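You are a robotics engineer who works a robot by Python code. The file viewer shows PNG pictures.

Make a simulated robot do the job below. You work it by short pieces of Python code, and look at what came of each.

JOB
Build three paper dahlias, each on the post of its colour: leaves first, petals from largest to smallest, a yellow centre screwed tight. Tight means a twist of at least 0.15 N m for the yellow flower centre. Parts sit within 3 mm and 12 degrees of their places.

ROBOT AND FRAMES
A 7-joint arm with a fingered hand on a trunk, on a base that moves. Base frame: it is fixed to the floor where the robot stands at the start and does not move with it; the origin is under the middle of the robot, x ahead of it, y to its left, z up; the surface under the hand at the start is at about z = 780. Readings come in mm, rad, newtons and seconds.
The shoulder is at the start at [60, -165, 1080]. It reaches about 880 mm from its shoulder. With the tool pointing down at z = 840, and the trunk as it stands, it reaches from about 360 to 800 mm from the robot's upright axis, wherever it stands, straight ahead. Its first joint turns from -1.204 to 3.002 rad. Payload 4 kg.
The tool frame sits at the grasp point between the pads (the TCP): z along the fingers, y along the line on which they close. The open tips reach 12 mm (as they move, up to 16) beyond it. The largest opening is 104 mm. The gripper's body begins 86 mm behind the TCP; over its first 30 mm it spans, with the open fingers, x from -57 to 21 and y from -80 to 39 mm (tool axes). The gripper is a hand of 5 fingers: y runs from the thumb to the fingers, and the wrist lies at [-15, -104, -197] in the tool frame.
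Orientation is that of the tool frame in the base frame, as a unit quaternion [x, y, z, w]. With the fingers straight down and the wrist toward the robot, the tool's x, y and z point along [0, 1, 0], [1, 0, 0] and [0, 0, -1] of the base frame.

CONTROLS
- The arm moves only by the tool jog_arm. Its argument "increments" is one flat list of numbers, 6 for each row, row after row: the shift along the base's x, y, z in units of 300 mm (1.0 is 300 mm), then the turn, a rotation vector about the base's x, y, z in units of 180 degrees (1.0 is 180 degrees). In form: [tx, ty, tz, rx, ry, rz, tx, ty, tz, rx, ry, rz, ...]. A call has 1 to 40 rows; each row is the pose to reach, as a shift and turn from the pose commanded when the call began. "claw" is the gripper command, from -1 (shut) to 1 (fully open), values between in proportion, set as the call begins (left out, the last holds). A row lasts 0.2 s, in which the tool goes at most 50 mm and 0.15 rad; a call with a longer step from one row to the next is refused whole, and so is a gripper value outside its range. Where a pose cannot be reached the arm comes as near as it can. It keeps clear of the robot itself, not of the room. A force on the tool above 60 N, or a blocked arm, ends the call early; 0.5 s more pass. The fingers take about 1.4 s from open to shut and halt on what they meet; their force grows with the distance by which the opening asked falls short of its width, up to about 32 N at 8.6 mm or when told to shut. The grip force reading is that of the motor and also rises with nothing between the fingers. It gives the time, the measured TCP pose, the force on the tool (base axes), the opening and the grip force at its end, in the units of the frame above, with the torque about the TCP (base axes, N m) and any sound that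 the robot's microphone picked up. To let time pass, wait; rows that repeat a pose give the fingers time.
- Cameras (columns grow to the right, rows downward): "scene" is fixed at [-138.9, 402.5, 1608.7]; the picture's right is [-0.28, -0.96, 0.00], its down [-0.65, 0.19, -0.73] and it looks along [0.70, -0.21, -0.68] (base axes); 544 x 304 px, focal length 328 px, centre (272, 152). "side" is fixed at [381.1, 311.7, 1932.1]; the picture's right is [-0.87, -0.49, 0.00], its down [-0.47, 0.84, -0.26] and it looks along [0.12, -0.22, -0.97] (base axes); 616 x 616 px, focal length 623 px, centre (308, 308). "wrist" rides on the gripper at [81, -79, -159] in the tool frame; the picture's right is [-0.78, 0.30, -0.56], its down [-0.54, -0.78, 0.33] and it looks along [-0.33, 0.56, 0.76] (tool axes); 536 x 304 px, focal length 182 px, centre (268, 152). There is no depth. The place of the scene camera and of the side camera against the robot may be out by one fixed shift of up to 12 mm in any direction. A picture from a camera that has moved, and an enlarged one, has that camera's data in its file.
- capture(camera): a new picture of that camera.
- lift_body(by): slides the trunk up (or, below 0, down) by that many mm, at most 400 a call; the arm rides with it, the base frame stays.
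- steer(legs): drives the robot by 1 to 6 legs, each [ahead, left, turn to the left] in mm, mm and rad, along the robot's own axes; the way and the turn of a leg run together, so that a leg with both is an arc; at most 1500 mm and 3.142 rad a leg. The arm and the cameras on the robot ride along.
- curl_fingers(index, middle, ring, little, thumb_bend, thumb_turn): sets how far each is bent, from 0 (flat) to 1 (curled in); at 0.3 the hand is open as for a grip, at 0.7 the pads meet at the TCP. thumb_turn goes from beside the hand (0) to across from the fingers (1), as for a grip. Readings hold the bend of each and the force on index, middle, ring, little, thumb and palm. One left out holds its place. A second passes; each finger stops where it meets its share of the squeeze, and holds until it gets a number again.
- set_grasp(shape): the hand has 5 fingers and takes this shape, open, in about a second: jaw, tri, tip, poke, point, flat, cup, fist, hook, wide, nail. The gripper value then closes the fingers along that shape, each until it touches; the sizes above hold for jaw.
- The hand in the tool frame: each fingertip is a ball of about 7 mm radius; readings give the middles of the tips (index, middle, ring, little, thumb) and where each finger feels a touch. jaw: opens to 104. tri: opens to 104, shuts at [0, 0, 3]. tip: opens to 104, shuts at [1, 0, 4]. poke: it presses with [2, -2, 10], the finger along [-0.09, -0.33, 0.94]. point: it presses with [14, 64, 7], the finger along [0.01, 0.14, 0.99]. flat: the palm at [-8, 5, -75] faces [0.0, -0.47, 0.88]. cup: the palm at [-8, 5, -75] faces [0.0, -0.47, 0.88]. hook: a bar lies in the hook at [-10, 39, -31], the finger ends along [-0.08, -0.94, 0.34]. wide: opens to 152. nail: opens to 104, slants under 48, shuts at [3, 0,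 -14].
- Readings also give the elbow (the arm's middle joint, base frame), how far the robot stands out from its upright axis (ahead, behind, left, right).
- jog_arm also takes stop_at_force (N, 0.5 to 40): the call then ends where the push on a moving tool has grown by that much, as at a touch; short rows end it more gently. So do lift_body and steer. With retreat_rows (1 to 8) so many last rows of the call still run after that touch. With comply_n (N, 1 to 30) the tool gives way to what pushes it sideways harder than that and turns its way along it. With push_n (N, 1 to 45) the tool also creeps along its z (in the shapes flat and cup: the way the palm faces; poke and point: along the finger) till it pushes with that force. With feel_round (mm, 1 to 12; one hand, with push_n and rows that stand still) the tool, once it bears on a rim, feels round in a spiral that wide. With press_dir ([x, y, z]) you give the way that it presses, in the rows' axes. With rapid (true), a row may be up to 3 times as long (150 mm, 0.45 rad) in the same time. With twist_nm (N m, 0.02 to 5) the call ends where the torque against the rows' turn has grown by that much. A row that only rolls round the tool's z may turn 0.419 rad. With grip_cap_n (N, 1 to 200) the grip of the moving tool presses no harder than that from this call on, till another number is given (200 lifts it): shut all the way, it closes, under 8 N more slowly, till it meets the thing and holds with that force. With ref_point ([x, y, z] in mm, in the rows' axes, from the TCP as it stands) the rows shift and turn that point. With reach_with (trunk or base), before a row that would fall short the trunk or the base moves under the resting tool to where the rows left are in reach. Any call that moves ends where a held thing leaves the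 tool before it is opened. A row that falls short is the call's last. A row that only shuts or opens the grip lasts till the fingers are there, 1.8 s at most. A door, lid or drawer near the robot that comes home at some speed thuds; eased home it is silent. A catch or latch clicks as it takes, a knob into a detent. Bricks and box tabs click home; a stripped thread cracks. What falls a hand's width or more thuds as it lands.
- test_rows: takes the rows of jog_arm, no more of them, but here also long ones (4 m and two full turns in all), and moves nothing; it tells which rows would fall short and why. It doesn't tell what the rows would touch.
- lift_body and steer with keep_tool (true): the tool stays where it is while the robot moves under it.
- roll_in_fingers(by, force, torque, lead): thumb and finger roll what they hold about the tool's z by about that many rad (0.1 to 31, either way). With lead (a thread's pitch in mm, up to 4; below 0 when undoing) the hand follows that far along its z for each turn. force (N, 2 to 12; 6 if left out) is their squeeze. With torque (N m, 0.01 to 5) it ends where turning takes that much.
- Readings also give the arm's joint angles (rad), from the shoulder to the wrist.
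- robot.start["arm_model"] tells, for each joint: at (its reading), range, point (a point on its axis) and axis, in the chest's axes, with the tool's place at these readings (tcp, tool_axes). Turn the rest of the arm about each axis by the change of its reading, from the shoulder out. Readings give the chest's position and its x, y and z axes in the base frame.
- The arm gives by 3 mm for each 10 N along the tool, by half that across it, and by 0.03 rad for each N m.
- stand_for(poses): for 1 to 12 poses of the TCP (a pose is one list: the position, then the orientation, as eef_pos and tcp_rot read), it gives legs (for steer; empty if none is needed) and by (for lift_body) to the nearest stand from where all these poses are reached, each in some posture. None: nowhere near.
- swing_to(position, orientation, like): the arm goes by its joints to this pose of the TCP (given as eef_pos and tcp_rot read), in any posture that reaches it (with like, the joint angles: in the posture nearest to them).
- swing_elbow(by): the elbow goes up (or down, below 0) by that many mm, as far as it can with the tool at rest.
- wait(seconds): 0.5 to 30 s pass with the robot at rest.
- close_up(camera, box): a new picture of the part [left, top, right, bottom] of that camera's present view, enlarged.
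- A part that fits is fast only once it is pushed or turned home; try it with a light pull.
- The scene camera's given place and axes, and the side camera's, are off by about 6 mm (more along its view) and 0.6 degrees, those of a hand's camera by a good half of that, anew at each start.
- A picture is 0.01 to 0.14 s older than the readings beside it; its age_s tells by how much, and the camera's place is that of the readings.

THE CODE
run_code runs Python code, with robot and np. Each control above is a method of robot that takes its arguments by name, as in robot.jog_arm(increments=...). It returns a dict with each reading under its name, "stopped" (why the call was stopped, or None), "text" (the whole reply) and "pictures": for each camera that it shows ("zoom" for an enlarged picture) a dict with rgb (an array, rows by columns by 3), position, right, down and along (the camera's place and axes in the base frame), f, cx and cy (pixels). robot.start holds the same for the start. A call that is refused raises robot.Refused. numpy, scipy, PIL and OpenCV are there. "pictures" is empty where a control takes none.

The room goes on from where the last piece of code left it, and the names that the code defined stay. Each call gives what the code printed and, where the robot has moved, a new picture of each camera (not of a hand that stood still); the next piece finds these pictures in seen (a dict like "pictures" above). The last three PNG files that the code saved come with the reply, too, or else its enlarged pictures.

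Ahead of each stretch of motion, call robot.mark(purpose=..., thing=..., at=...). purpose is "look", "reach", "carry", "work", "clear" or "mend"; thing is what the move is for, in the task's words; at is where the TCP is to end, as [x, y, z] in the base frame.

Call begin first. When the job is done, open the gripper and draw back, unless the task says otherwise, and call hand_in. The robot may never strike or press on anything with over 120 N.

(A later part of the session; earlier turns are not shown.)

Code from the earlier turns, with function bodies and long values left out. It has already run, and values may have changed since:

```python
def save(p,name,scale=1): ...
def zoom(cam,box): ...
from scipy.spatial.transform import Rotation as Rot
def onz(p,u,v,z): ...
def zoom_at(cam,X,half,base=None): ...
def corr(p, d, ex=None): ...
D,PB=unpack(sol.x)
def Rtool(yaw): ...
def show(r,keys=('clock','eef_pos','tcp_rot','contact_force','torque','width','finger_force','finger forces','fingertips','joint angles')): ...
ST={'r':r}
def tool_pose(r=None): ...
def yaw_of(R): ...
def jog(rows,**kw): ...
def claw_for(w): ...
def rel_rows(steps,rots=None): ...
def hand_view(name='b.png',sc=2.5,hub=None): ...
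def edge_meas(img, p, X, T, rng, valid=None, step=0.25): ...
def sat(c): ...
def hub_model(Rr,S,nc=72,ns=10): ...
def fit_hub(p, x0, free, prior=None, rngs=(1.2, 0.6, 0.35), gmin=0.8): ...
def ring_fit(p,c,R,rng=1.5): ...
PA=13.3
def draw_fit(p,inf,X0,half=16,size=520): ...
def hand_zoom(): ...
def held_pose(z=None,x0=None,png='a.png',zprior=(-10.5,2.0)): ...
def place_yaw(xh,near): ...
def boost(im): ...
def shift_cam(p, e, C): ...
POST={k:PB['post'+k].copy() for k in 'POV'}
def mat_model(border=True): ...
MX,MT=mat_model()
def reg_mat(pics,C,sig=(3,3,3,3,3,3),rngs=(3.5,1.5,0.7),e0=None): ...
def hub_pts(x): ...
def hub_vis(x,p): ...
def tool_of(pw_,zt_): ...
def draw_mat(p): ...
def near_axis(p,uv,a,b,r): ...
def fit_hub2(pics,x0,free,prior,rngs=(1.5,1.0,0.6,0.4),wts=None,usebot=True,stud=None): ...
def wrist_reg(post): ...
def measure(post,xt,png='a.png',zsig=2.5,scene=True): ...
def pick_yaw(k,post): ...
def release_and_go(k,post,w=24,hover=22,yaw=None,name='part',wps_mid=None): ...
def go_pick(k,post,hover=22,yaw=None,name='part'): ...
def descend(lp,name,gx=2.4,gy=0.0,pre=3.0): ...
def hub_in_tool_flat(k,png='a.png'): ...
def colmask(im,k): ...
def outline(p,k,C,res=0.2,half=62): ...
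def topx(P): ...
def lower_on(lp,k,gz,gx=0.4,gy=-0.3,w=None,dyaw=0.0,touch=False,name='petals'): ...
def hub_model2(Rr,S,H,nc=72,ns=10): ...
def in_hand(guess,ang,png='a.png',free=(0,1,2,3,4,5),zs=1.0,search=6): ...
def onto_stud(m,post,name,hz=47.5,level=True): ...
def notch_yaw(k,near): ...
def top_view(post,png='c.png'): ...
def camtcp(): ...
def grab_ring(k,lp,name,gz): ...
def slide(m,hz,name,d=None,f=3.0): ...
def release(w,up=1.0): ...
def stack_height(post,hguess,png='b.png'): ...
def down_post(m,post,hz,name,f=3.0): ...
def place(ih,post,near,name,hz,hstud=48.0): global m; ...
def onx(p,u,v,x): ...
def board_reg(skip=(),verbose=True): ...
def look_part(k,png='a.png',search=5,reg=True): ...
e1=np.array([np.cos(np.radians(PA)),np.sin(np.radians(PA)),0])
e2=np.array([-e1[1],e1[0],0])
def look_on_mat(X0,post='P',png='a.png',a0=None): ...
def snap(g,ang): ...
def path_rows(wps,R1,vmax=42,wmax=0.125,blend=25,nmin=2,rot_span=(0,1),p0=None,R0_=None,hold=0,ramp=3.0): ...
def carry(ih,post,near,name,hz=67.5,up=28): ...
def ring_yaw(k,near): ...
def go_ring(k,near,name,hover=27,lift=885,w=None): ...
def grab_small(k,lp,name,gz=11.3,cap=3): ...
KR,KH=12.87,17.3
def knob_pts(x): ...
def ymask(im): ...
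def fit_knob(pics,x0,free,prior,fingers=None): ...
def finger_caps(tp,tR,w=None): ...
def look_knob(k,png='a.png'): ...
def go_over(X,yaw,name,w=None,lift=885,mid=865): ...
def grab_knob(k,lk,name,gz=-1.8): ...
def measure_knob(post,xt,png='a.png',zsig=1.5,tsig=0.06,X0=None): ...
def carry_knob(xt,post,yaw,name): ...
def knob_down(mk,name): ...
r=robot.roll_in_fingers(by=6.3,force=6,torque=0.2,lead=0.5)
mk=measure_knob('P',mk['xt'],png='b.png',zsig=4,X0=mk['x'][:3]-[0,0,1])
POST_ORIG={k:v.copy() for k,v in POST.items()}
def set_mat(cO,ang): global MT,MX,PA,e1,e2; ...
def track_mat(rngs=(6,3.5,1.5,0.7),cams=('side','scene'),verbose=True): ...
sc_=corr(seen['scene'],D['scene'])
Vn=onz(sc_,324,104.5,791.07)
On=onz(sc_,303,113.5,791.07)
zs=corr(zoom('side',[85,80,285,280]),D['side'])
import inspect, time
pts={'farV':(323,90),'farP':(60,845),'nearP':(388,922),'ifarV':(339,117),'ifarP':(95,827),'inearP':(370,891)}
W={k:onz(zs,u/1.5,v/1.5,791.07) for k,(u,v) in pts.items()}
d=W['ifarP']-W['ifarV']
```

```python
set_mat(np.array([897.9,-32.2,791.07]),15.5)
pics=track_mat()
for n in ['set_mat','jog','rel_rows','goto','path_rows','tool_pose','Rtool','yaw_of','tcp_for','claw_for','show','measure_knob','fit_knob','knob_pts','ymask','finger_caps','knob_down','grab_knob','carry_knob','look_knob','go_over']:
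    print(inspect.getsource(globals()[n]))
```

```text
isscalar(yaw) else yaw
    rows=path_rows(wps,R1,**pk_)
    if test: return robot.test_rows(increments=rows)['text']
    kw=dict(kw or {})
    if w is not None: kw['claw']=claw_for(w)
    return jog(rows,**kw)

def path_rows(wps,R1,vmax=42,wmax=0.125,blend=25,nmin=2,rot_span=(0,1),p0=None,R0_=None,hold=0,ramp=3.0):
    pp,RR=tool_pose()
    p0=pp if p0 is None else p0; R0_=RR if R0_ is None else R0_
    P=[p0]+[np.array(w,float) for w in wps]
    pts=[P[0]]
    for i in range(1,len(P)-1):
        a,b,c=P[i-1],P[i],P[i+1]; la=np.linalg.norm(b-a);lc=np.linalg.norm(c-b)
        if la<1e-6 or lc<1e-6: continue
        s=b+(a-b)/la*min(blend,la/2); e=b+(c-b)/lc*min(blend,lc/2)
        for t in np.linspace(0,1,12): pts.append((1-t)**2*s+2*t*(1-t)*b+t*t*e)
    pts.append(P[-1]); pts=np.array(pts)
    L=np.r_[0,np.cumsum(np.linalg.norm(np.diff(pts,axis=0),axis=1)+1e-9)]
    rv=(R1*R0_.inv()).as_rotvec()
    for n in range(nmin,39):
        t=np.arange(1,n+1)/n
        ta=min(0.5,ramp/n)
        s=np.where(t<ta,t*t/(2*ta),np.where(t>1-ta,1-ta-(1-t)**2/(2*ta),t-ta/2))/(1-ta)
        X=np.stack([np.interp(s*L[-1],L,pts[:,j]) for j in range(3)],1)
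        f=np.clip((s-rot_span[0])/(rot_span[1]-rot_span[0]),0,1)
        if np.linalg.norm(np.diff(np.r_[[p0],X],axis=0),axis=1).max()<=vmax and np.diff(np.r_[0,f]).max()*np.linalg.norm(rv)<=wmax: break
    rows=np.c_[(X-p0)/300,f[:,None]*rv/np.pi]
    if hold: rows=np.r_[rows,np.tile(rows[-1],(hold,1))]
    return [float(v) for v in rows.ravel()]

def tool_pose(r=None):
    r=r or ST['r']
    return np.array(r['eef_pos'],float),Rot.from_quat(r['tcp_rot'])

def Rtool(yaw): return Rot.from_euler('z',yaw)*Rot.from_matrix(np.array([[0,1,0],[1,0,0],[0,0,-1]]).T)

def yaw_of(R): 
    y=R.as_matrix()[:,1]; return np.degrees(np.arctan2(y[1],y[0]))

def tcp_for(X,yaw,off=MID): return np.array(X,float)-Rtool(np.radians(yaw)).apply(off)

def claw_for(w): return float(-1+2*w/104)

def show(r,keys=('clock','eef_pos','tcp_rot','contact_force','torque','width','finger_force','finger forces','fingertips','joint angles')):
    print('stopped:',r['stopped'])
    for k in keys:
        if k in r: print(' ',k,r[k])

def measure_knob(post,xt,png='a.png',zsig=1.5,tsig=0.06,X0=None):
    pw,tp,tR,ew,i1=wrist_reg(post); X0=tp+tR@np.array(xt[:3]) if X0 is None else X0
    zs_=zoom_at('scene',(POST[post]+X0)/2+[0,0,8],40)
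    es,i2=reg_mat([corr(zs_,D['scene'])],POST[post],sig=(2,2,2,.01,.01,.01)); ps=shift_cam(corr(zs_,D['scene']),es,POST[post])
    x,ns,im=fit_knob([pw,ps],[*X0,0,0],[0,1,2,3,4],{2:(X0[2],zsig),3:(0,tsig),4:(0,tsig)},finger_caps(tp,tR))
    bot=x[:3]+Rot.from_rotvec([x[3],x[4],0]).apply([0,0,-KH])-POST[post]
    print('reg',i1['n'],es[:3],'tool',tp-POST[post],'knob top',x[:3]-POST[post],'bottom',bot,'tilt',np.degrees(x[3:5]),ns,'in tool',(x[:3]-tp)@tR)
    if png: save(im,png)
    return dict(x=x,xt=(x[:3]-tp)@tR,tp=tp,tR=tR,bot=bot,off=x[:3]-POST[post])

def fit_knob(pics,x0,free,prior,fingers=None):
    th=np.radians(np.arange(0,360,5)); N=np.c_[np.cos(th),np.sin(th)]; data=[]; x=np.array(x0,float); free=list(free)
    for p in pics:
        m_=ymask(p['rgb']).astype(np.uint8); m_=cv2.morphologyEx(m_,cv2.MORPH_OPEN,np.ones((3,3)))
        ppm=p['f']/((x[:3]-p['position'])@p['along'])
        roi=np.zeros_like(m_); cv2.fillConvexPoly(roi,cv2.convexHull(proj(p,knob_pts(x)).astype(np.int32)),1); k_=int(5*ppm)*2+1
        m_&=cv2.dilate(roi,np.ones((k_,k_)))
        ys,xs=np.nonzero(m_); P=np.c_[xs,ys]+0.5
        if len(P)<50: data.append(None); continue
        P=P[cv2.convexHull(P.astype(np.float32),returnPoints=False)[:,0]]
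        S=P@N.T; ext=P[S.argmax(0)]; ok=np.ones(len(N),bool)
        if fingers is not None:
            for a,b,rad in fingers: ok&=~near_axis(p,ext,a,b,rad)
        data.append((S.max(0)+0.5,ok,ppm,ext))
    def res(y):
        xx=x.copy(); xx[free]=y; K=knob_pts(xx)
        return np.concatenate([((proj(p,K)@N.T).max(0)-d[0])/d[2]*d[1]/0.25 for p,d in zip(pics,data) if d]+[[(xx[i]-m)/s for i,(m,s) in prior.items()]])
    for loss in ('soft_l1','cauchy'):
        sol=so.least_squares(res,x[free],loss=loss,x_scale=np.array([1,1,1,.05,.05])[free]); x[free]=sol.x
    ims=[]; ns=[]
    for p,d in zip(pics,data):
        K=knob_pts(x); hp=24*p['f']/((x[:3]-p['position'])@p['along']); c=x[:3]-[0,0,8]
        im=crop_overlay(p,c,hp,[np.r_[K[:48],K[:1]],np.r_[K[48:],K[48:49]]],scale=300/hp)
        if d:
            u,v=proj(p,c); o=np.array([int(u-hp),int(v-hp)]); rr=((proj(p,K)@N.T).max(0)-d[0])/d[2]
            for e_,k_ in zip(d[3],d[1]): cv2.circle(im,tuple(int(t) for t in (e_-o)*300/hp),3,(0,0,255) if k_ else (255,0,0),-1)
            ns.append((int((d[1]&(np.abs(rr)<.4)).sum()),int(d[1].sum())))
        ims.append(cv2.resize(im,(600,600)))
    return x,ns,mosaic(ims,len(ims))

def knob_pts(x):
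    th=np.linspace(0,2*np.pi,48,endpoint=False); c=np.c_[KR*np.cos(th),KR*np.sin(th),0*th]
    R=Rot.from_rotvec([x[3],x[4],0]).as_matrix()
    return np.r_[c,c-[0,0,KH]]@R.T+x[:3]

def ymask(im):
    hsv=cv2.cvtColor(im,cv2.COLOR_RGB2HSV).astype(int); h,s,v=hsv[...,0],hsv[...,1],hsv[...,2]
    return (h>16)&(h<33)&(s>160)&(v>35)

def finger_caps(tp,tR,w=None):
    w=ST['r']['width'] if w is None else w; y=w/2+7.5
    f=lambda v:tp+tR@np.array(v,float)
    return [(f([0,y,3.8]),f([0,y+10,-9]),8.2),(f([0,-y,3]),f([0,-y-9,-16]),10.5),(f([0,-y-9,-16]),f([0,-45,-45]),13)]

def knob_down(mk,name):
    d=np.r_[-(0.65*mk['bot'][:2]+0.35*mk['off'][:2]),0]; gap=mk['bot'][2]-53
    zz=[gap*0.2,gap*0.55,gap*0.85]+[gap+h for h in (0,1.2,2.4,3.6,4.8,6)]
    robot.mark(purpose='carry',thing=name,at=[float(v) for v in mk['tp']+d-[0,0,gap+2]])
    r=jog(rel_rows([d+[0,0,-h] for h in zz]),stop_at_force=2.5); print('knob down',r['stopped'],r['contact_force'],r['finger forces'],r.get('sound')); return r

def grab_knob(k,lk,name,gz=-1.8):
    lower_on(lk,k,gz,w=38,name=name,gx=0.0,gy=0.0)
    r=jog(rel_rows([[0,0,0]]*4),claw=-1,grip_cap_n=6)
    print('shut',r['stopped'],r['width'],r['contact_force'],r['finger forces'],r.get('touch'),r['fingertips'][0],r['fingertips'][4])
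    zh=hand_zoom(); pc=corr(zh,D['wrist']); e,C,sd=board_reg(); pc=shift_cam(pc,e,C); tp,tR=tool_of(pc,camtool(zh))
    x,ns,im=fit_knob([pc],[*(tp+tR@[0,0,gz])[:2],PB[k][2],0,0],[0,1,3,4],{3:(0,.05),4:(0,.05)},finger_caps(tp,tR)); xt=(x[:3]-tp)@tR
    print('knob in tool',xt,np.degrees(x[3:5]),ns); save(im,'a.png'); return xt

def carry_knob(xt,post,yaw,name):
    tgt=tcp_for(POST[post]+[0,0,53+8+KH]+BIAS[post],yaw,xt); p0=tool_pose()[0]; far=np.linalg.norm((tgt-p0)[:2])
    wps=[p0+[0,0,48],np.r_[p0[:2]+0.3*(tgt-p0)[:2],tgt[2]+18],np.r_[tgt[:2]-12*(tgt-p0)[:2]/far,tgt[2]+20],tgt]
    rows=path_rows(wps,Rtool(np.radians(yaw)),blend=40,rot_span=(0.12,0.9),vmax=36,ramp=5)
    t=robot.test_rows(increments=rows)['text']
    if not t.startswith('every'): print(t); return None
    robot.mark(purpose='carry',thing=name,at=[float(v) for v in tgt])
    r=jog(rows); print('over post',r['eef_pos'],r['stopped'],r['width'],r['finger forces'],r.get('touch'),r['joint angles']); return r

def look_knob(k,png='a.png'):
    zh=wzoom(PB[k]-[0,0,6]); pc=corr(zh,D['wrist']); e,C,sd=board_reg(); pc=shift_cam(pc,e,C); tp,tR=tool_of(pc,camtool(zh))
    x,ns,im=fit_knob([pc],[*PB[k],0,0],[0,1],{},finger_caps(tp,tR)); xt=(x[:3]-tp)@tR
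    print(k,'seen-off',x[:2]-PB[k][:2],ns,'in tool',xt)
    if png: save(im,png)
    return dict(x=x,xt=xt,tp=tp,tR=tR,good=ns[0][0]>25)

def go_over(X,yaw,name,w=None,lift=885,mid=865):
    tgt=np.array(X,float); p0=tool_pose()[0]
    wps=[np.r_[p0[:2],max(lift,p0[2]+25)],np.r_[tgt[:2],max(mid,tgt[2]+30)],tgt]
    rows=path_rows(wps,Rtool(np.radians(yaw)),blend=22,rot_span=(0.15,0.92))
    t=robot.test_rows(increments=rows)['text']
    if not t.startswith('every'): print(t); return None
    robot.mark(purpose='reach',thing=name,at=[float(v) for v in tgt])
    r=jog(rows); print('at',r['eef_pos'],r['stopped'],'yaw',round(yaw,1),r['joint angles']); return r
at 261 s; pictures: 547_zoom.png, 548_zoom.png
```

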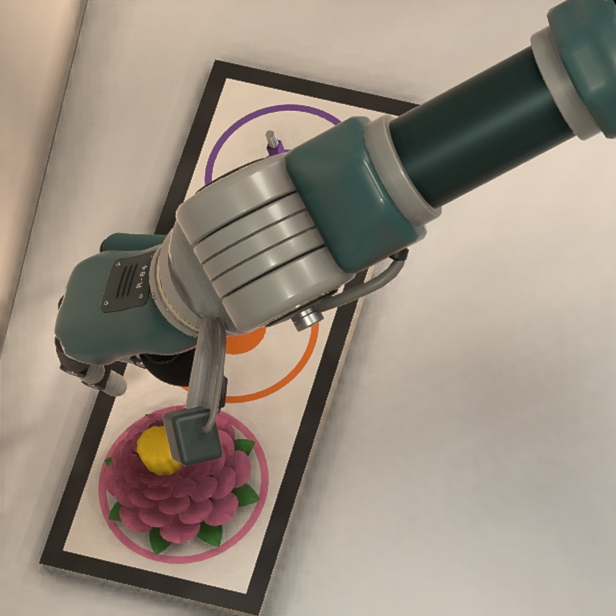

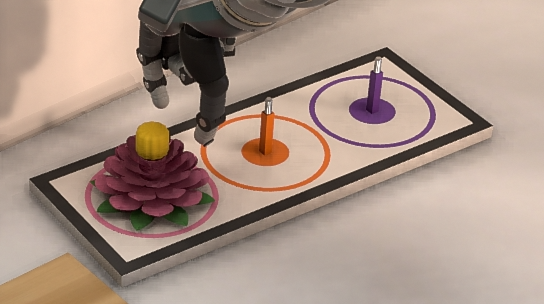

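```python
print(POST,PA); print({k:(POST[k]-POST_ORIG[k])[:2] for k in 'POV'}, KH,KR)
show(ST['r'])
mk=measure_knob('P',None,X0=POST['P']+[0,0,62],zsig=4)
W=robot.capture(camera='wrist')['pictures']['wrist']; save(W,'b.png',2)
save(zoom_at('scene',POST['P']+[0,0,35],24),'c.png',2)
```

```text
{'P': array([868.05,  76.16, 791.07]), 'O': array([897.86, -32.07, 791.07]), 'V': array([ 927.67, -140.3 ,  791.07])} 15.398828699244188
{'P': array([-20.6 ,  30.57]), 'O': array([-16.64,  31.56]), 'V': array([-12.63,  32.6 ])} 17.3 12.87
stopped: it turns too hard, or the strokes slip, at about 0.00 N m
  clock 261.4
  eef_pos [883.7, 44.9, 854.7]
  tcp_rot [0.589, 0.808, 0.002, 0.003]
  contact_force [0.9, 0.5, 0.7]
  torque [-0.01, 0.0, -0.04]
  width 42.8
  finger_force 0.1
  finger forces [0.0, 0.0, 0.1, 0.0, 0.0, 0.0]
  fingertips [[-0.4, 29.2, 4.1], [-8.7, -3.2, -47.0], [-25.1, -7.1, -54.9], [-37.3, -8.4, -62.3], [-0.9, -29.1, 2.5]]
  joint angles [1.251, 1.391, -1.571, 1.293, -2.035, 0.737, -2.314]
reg 536 [ 0.74 -0.25 -0.62] tool [ 18.25 -30.66  62.38] knob top [-0.29  0.09 62.43] bottom [ 1.17 -0.66 45.2 ] tilt [-2.49 -4.87] [(52, 72), (64, 72)] in tool [34.97 -8.14 -0.17]
at 261 s; pictures: a.png, b.png, c.png
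```

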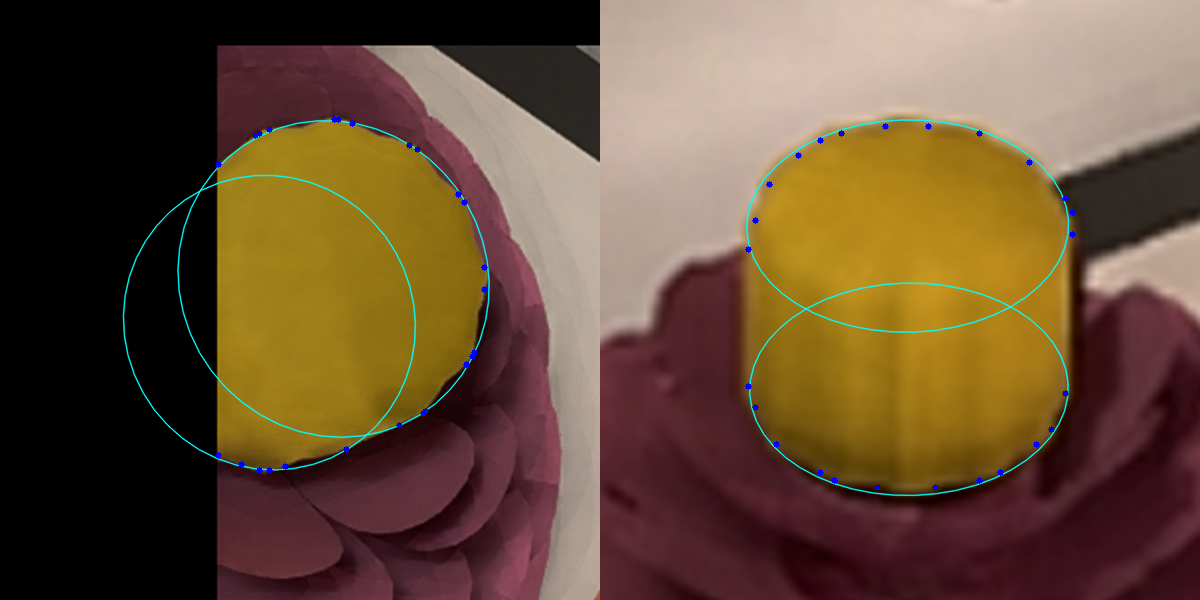

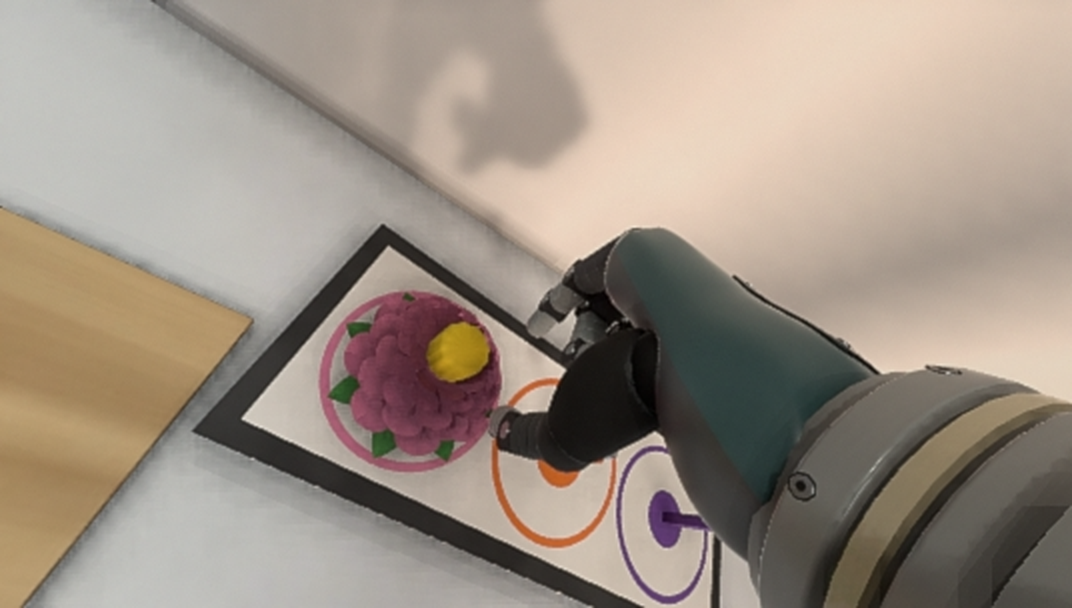

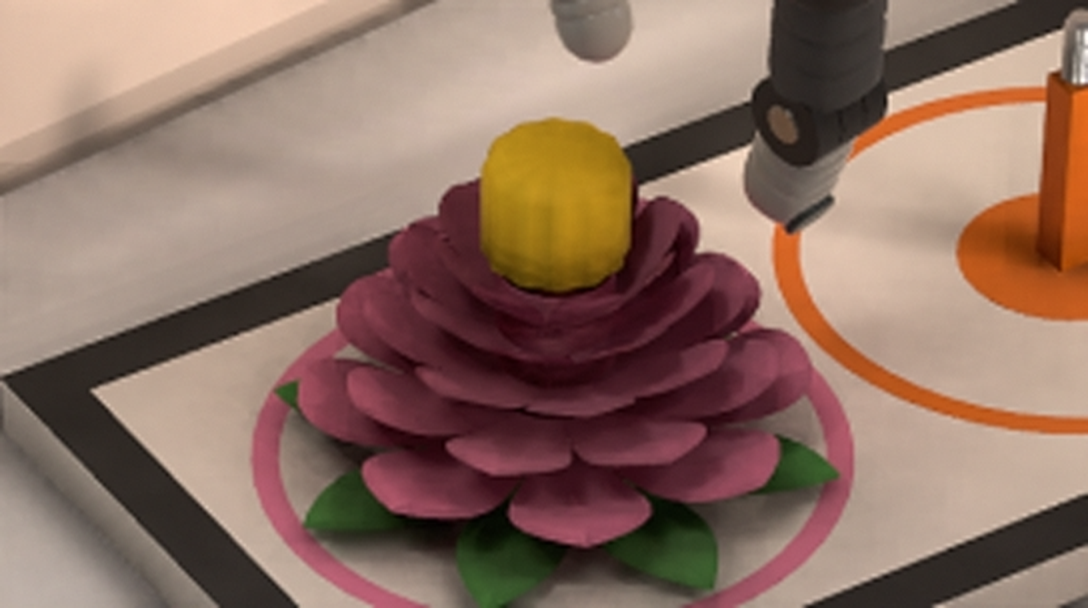

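```python
def yaw_range(X,y0):
    out=[]
    p0,R0=tool_pose(); ycur=yaw_of(R0)
    for sgn in (1,-1):
        ys=[y0+sgn*6*i for i in range(0,36)]
        rows=np.array([np.r_[(X-p0)/300,(Rtool(np.radians(y))*R0.inv()).as_rotvec()/np.pi] for y in ys if abs(y-ycur)<178])
        t=robot.test_rows(increments=[float(v) for v in rows.ravel()])['text']
        out.append(t); print(sgn,'start',y0,t[:600])
for k in 'POV':
    print(k); yaw_range(POST[k]+[0,0,62],0)
print(robot.start['arm_model'])
```

```text
P
1 start 0 would fall short: row 9, 10, 11, 12, 13, 14, 15, 16, 17, 18, 19, 20, 21, 22, 23, 24, 25, 26, 27, 28, 29, 30, 31, 32, 33 (row 9: joint 7 at its end (1 is at the shoulder); short by 1.0 mm and 0.105 rad; no clear posture reaches the last pose from here; it does with the base 200.0 mm ahead and 0.0 to the left; with reach_with the robot looks for a place from which the rows are in reach)
fingertips at the last pose, as now bent (base frame): [[839.0, 69.0, 849.0], [869.0, 85.0, 900.0], [869.0, 101.0, 908.0], [868.0, 113.0, 915.0], [896.0, 81.0, 850.0]]
-1 start 0 would fall short: row 16, 17, 18, 19, 20, 21, 22, 23, 24, 25, 26, 27 (row 16: joint 4 at its end (1 is at the shoulder); short by 2.0 mm and 0.052 rad; no clear posture reaches the last pose from here; it does with the base 200.0 mm ahead and 0.0 to the left; with reach_with the robot looks for a place from which the rows are in reach)
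fingertips at the last pose, as now bent (base frame): [[841.0, 64.0, 849.0], [867.0, 85.0, 900.0], [864.0, 101.0, 908.0], [860.0, 113.0, 915.0], [894.0, 87.0, 850.0]]
O
1 start 0 would fall short: row 7, 8, 9, 10, 11, 12, 13, 14, 15, 16, 17, 18, 19, 20, 21, 22, 23, 24, 25, 26, 27, 28, 29, 30, 31, 32, 33 (row 7: joint 7 at its end (1 is at the shoulder); short by 0.0 mm and 0.105 rad; no clear posture reaches the last pose from here; it does with the base 141.0 mm ahead and -141.0 to the left; with reach_with the robot looks for a place from which the rows are in reach)
fingertips at the last pose, as now bent (base frame): [[869.0, -39.0, 849.0], [899.0, -23.0, 900.0], [899.0, -7.0, 908.0], [898.0, 5.0, 915.0], [926.0, -27.0, 850.0]]
-1 start 0 would fall short: row 17, 18, 19, 20, 21, 22, 23, 24, 25, 26, 27 (row 17: joint 4 at its end (1 is at the shoulder); short by 1.0 mm and 0.087 rad; no clear posture reaches the last pose from here; it does with the base 141.0 mm ahead and -141.0 to the left; with reach_with the robot looks for a place from which the rows are in reach)
fingertips at the last pose, as now bent (base frame): [[871.0, -45.0, 849.0], [897.0, -23.0, 900.0], [894.0, -7.0, 908.0], [890.0, 4.0, 915.0], [924.0, -21.0, 850.0]]
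V
1 start 0 would fall short: row 5, 6, 7, 8, 9, 10, 11, 12, 13, 14, 15, 16, 17, 18, 19, 20, 21, 22, 23, 24, 25, 26, 27, 28, 29, 30, 31, 32, 33 (row 5: joint 7 at its end (1 is at the shoulder); short by 2.0 mm and 0.122 rad; no clear posture reaches the last pose from here; it does with the base 141.0 mm ahead and -141.0 to the left; with reach_with the robot looks for a place from which the rows are in reach)
fingertips at the last pose, as now bent (base frame): [[899.0, -147.0, 849.0], [929.0, -132.0, 900.0], [929.0, -115.0, 908.0], [928.0, -103.0, 915.0], [956.0, -135.0, 850.0]]
-1 start 0 would fall short: row 16, 17, 18, 19, 20, 21, 22, 23, 24, 25, 26, 27 (row 16: the arm is stretched; short by 1.0 mm and 0.087 rad; no clear posture reaches the last pose from here; it does with the base 141.0 mm ahead and -141.0 to the left; with reach_with the robot looks for a place from which the rows are in reach)
fingertips at the last pose, as now bent (base frame): [[901.0, -153.0, 849.0], [927.0, -132.0, 900.0], [924.0, -115.0, 908.0], [920.0, -104.0, 915.0], [954.0, -129.0, 850.0]]
{'at': [1.63345, 0.47089, -1.13691, 1.89892, -2.03017, 1.85005, -1.89438], 'range': [[-1.15192, 2.96706], [-0.40143, 2.56563], [-2.56563, 2.56563], [0.03491, 2.51327], [-2.86234, 2.86234], [-2.00713, 2.00713], [-3.00197, 3.00197]], 'point': [[57.0, -93.1, 0.2], [57.0, -163.1, 0.3], [147.7, -209.4, 6.4], [367.0, -301.2, 29.3], [394.1, -211.1, 74.5], [410.7, -12.6, 162.0], [444.0, -12.7, 118.3]], 'axis': [[0.0, -1.0, 0.0017], [0.0654, -0.0017, -0.9979], [0.8893, -0.4535, 0.0591], [-0.2496, -0.3731, 0.8936], [0.0761, 0.9124, 0.4022], [-0.7546, 0.3164, -0.5748], [0.6055, -0.0018, -0.7959]], 'slides': [False, False, False, False, False, False, False], 'tcp': [516.0, 2.0, -34.8], 'tool_axes': [[-0.0001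, 1.0, -0.0024], [1.0, 0.0002, 0.0046], [0.0046, -0.0024, -1.0]]}
at 261 s; pictures: scene, wrist, side
```

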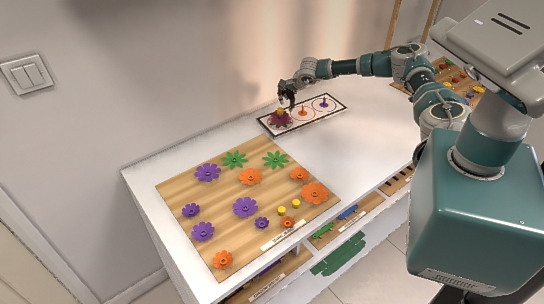

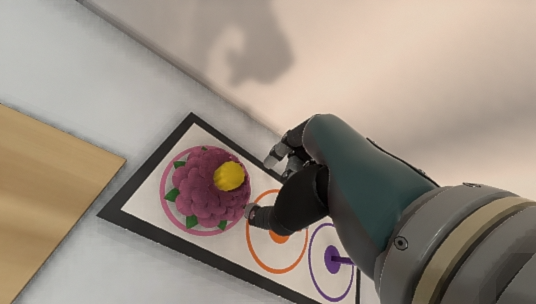

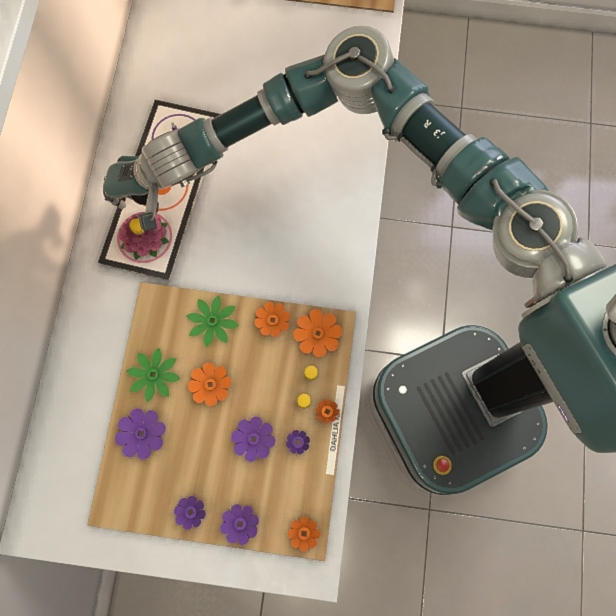

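```python
tgt=POST['P']+[0,0,63.0]
d=tgt-mk['tp']; p0=tool_pose()[0]
rows=path_rows([p0+d*0.15+[0,0,5],p0+d*0.9+[0,0,5],p0+d],Rtool(np.radians(36)),blend=8,vmax=12,wmax=0.08)
print(len(rows)//6, robot.test_rows(increments=rows)['text'][:80])
robot.mark(purpose='reach',thing='yellow centre of the pink dahlia',at=[float(v) for v in tgt])
r=jog(rows); show(r)
pics=track_mat()
mk=measure_knob('P',None,X0=POST['P']+[0,0,62.4],zsig=2)
save(zoom_at('scene',POST['P']+[0,0,50],20),'c.png',2)
```

```text
7 every row is in reach
fingertips at the last pose, as now bent (base frame): [[8
stopped: None
  clock 263.5
  eef_pos [865.3, 74.4, 856.4]
  tcp_rot [0.456, 0.89, 0.002, 0.0]
  contact_force [-0.2, 0.1, 1.4]
  torque [0.03, -0.02, 0.02]
  width 42.8
  finger_force 0.0
  finger forces [0.0, 0.0, 0.0, 0.1, 0.1, 0.1]
  fingertips [[-0.4, 29.2, 4.1], [-8.7, -3.2, -47.0], [-25.1, -7.1, -54.9], [-37.3, -8.4, -62.3], [-0.9, -29.1, 2.5]]
  joint angles [1.239, 1.382, -1.548, 1.286, -1.787, 0.637, -2.758]
mat 1018 1405 angle 15.4 shift from start: P [-20.61  30.56] O [-16.65  31.55] V [-12.65  32.58]
reg 460 [ 0.69 -0.25 -0.59] tool [-0.39  0.18 63.29] knob top [-0.85  0.06 63.11] bottom [ 0.14 -0.07 45.84] tilt [-0.44 -3.26] [(72, 72), (64, 72)] in tool [ 0.18 -0.44  0.18]
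at 263 s; pictures: scene, wrist, side, a.png, c.png
```

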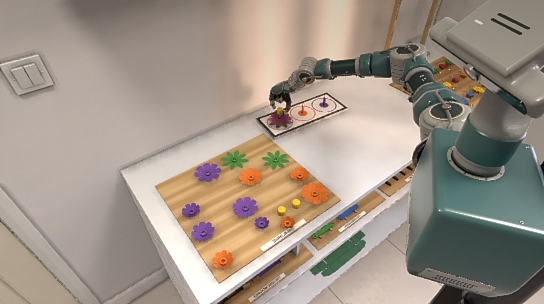

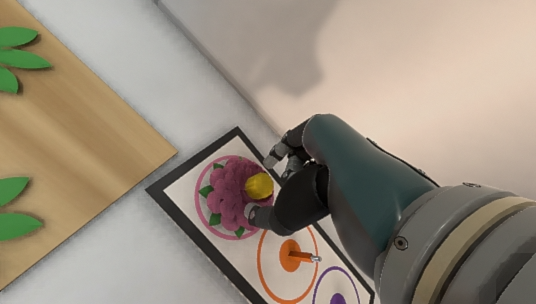

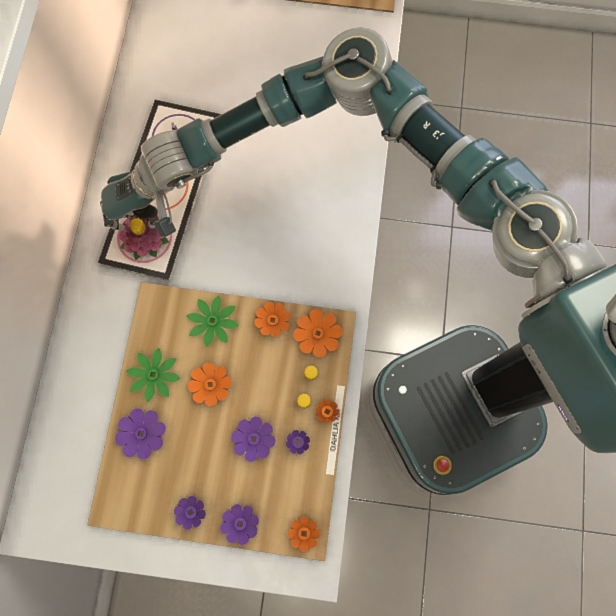

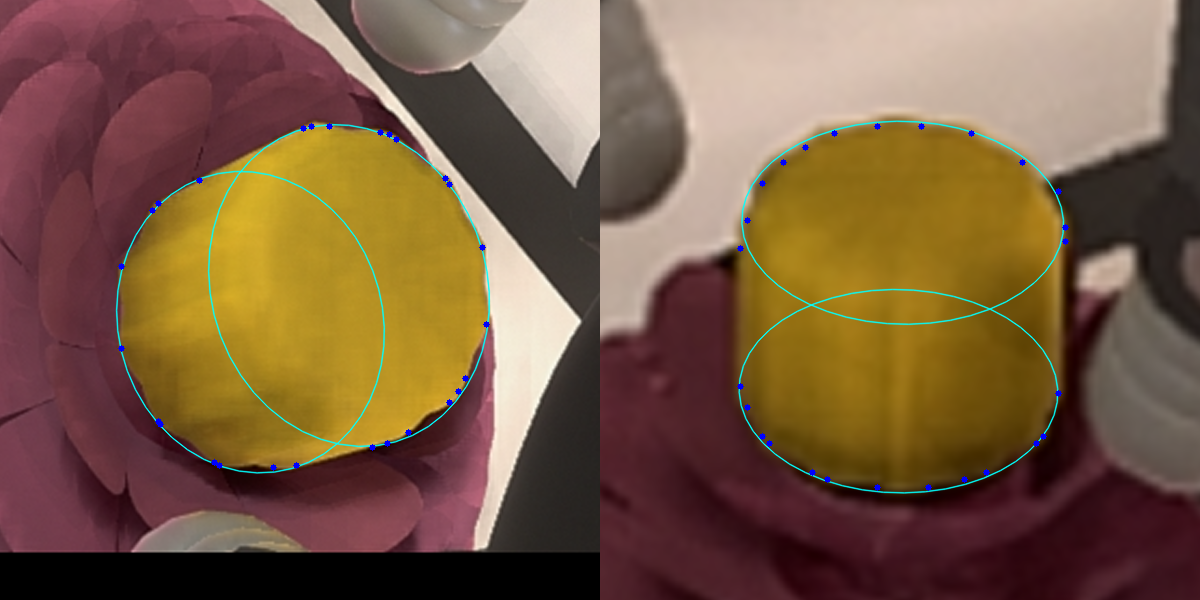

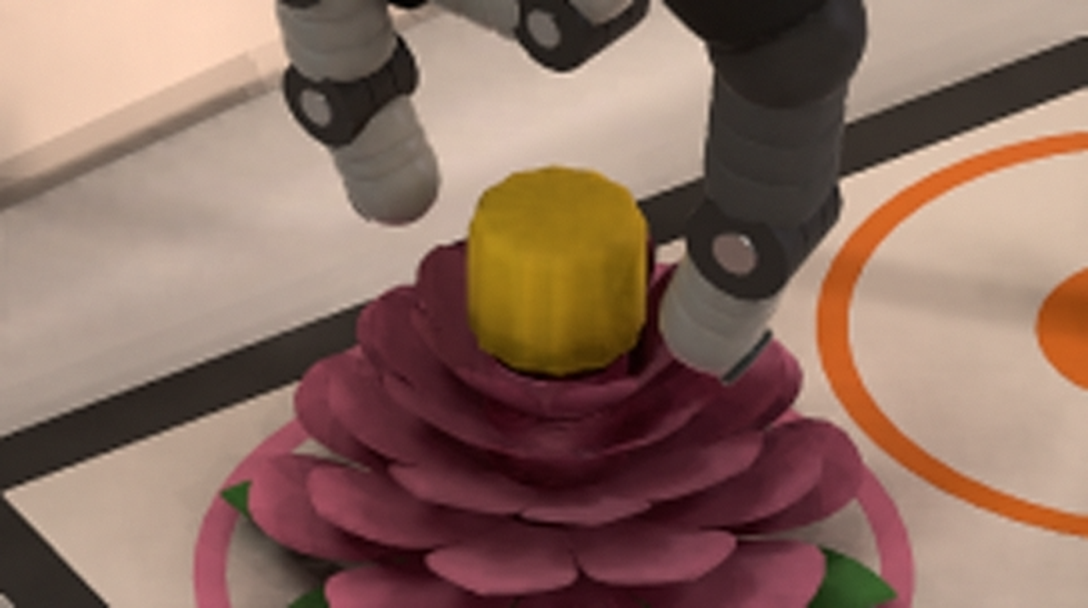

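```python
def turn_rows(deg,wmax=0.14,pre=0,d=(0,0,0),post_hold=0,ramp=2.5):
    a=np.radians(deg)
    for n in range(2,39):
        t=np.arange(1,n+1)/n; ta=min(0.5,ramp/n)
        s=np.where(t<ta,t*t/(2*ta),np.where(t>1-ta,1-ta-(1-t)**2/(2*ta),t-ta/2))/(1-ta)
        if np.diff(np.r_[0,s]).max()*abs(a)<=wmax: break
    s=np.r_[np.zeros(pre),s,np.ones(post_hold)]
    return rel_rows(s[:,None]*np.array(d,float),np.c_[0*s,0*s,a*s])
def st(r,tag=''):
    print(tag,'t',r['clock'],'stop:',r['stopped'],'yaw',round(yaw_of(tool_pose(r)[1]),1),'w',r['width'],'F',r['contact_force'],'T',r['torque'],'ff',r['finger forces'],r.get('touch'),r.get('sound'))
robot.mark(purpose='work',thing='yellow centre of the pink dahlia',at=[float(v) for v in POST['P']+[0,0,62.5]])
r=jog(rel_rows([[0,0,0]]*2),claw=-1,grip_cap_n=8); st(r,'shut'); print(r['fingertips'][0],r['fingertips'][4])
r=jog(turn_rows(-108),push_n=3,twist_nm=0.12); st(r,'turn'); print(r['fingertips'][0],r['fingertips'][4],r['joint angles'])
print(r['text'])
pics=track_mat()
mk=measure_knob('P',None,X0=POST['P']+[0,0,62.4],zsig=2)
save(zoom_at('scene',POST['P']+[0,0,50],20),'c.png',2)
```

```text
shut t 265.4 stop: None yaw 35.8 w 20.0 F [0.5, 0.0, 0.6] T [-0.03, -0.02, 0.0] ff [8.0, 0.0, 0.1, 0.0, 7.4, 0.0] [[0.4, 12.2, 4.1], None, None, None, [0.9, -14.8, 2.2]] None
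[-0.3, 16.4, 4.5] [0.2, -18.8, 2.4]
turn t 268.9 stop: None yaw -72.1 w 20.5 F [-0.8, -2.6, 2.6] T [0.0, 0.01, 0.02] ff [8.9, 0.0, 0.0, 0.0, 7.5, 0.0] [[-0.9, 12.9, 3.7], None, None, None, [0.2, -14.3, 1.5]] None
[-0.3, 16.4, 4.5] [0.2, -18.8, 2.4] [1.29, 0.862, -1.445, 0.73, -2.196, 1.705, -1.042]
clock: 268.9
eef_pos: [865.1, 75.4, 853.8]
tcp_rot: [0.988, 0.156, 0.001, 0.003]
contact_force: [-0.8, -2.6, 2.6]
torque: [0.0, 0.01, 0.02]
width: 20.5
finger_force: 8.1
shape: tip
bend: [0.62, 1.0, 1.0, 1.0, 0.61, 1.0]
finger forces: [8.9, 0.0, 0.0, 0.0, 7.5, 0.0]
fingertips: [[-0.3, 16.4, 4.5], [-7.7, -1.2, -59.0], [-24.9, -5.3, -64.9], [-37.1, -6.1, -71.0], [0.2, -18.8, 2.4]]
touch: [[-0.9, 12.9, 3.7], -, -, -, [0.2, -14.3, 1.5]]
joint angles: [1.29, 0.862, -1.445, 0.73, -2.196, 1.705, -1.042]
elbow: [585.0, -44.1, 1116.7]
joints allow a turn about the tool's z of: [0.175, -1.92]
trunk travel left (down, up): [-674.0, 236.0]
robot x, y, heading: [82.3, -44.2, 0.965]
stands out: [646.0, 240.0, 240.0, 613.0]
chest position: [87.1, -45.4, 1178.9]
chest axes: [[0.5725, 0.8199, -0.0023], [-0.8199, 0.5725, 0.0036], [0.0043, -0.0002, 1.0]]
mat 1238 1544 angle 15.37 shift from start: P [-20.69  31.04] O [-16.78  32.02] V [-12.82  33.04]
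reg 293 [ 0.71 -0.22 -0.61] tool [ 0.21  0.59 60.71] knob top [ 0.02  0.24 62.65] bottom [-0.02  0.06 45.35] tilt [-0.61  0.12] [(39, 39), (34, 45)] in tool [-0.28  0.29 -1.94]
at 269 s; pictures: scene, wrist, side, a.png, c.png
```

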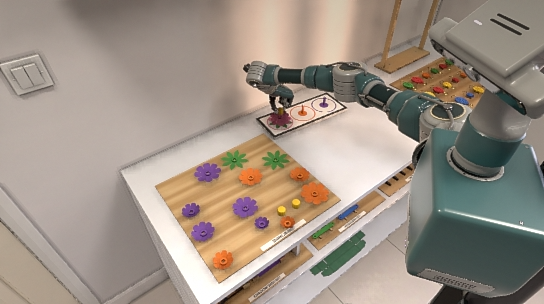

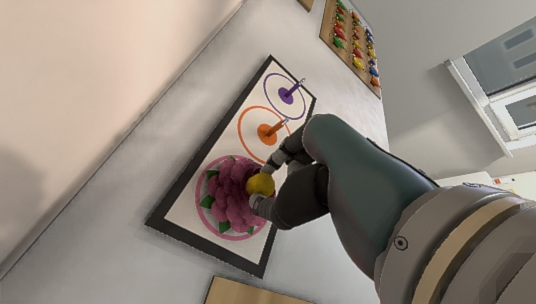

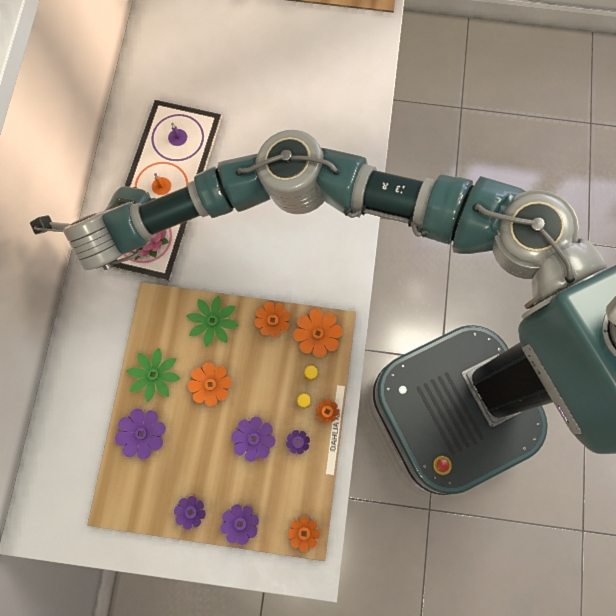

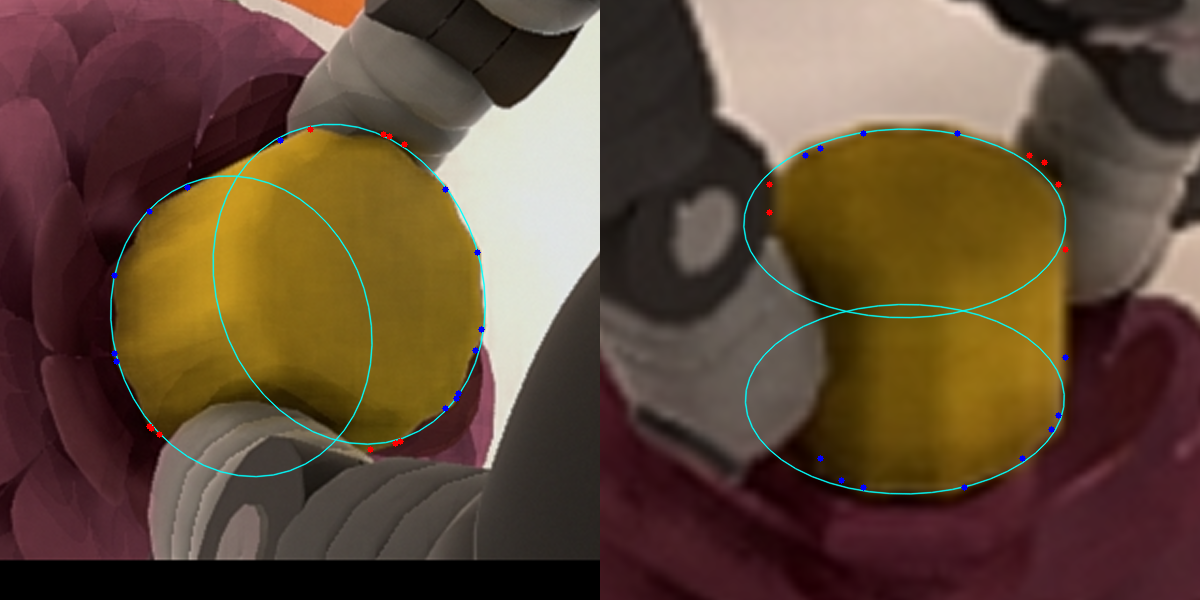

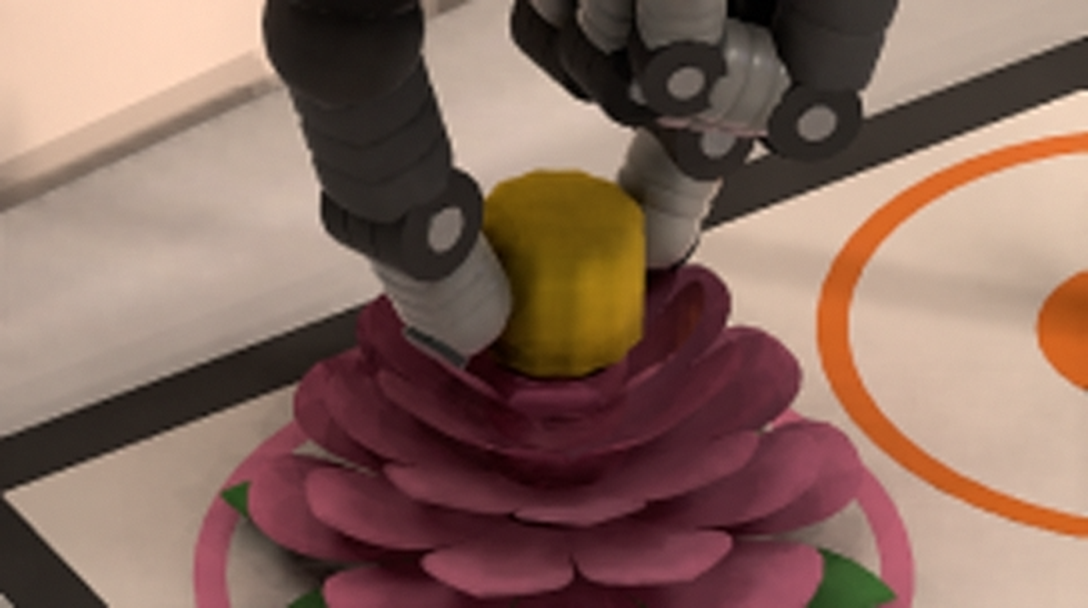

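```python
def back_rows(deg,d,wmax=0.22):
    R=np.array(turn_rows(deg,wmax=wmax,pre=2,ramp=2.0)).reshape(-1,6); n=len(R)
    f=np.clip((np.arange(n)+1)/n*1.3,0,1)
    R[:,0]=f*d[0]/300; R[:,1]=f*d[1]/300; R[:,2]=(np.clip((np.arange(n)+1)/2,0,1) if d[2]>0 else f)*d[2]/300
    return [float(v) for v in R.ravel()]
def turn_back(post,mk,y0,h,name,w=36):
    d=POST[post]+[0,0,h]-mk['tp']; d[:2]*=0.7
    robot.mark(purpose='work',thing=name,at=[float(v) for v in POST[post]+[0,0,h]])
    r=jog(back_rows(y0-yaw_of(tool_pose()[1]),d),claw=claw_for(w)); st(r,'back'); return r
def stroke(post,deg,name,d=(0,0,-0.4),cap=8,tw=0.1,**kw):
    robot.mark(purpose='work',thing=name,at=[float(v) for v in tool_pose()[0]+d])
    r=jog(turn_rows(deg,pre=3,d=d),claw=-1,grip_cap_n=cap,twist_nm=tw,**kw); st(r,'turn'); return r
nm='yellow centre of the pink dahlia'
r=turn_back('P',mk,36,62.8,nm)
pics=track_mat(); mk=measure_knob('P',None,X0=POST['P']+[0,0,62.4],zsig=2,png='b.png')
if np.linalg.norm(mk['xt'][:2])<1.6:
    r=stroke('P',-108,nm)
    pics=track_mat(); mk=measure_knob('P',None,X0=POST['P']+[0,0,62.0],zsig=2)
save(zoom_at('scene',POST['P']+[0,0,50],20),'c.png',2)
```

```text
back t 272.0 stop: None yaw 35.7 w 37.1 F [-0.8, -0.2, 0.5] T [0.01, -0.01, -0.01] ff [0.0, 0.0, 0.0, 0.0, 0.0, 0.0] None None
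mat 1003 1399 angle 15.35 shift from start: P [-20.57  31.33] O [-16.7  32.3] V [-12.77  33.31]
reg 462 [ 0.78 -0.29 -0.66] tool [-0.09 -1.56 61.85] knob top [-0.8   0.15 63.  ] bottom [ 0.05  0.07 45.72] tilt [-0.26 -2.79] [(72, 72), (60, 72)] in tool [ 1.8   0.43 -1.15]
at 272 s; pictures: scene, wrist, side, b.png, c.png
```

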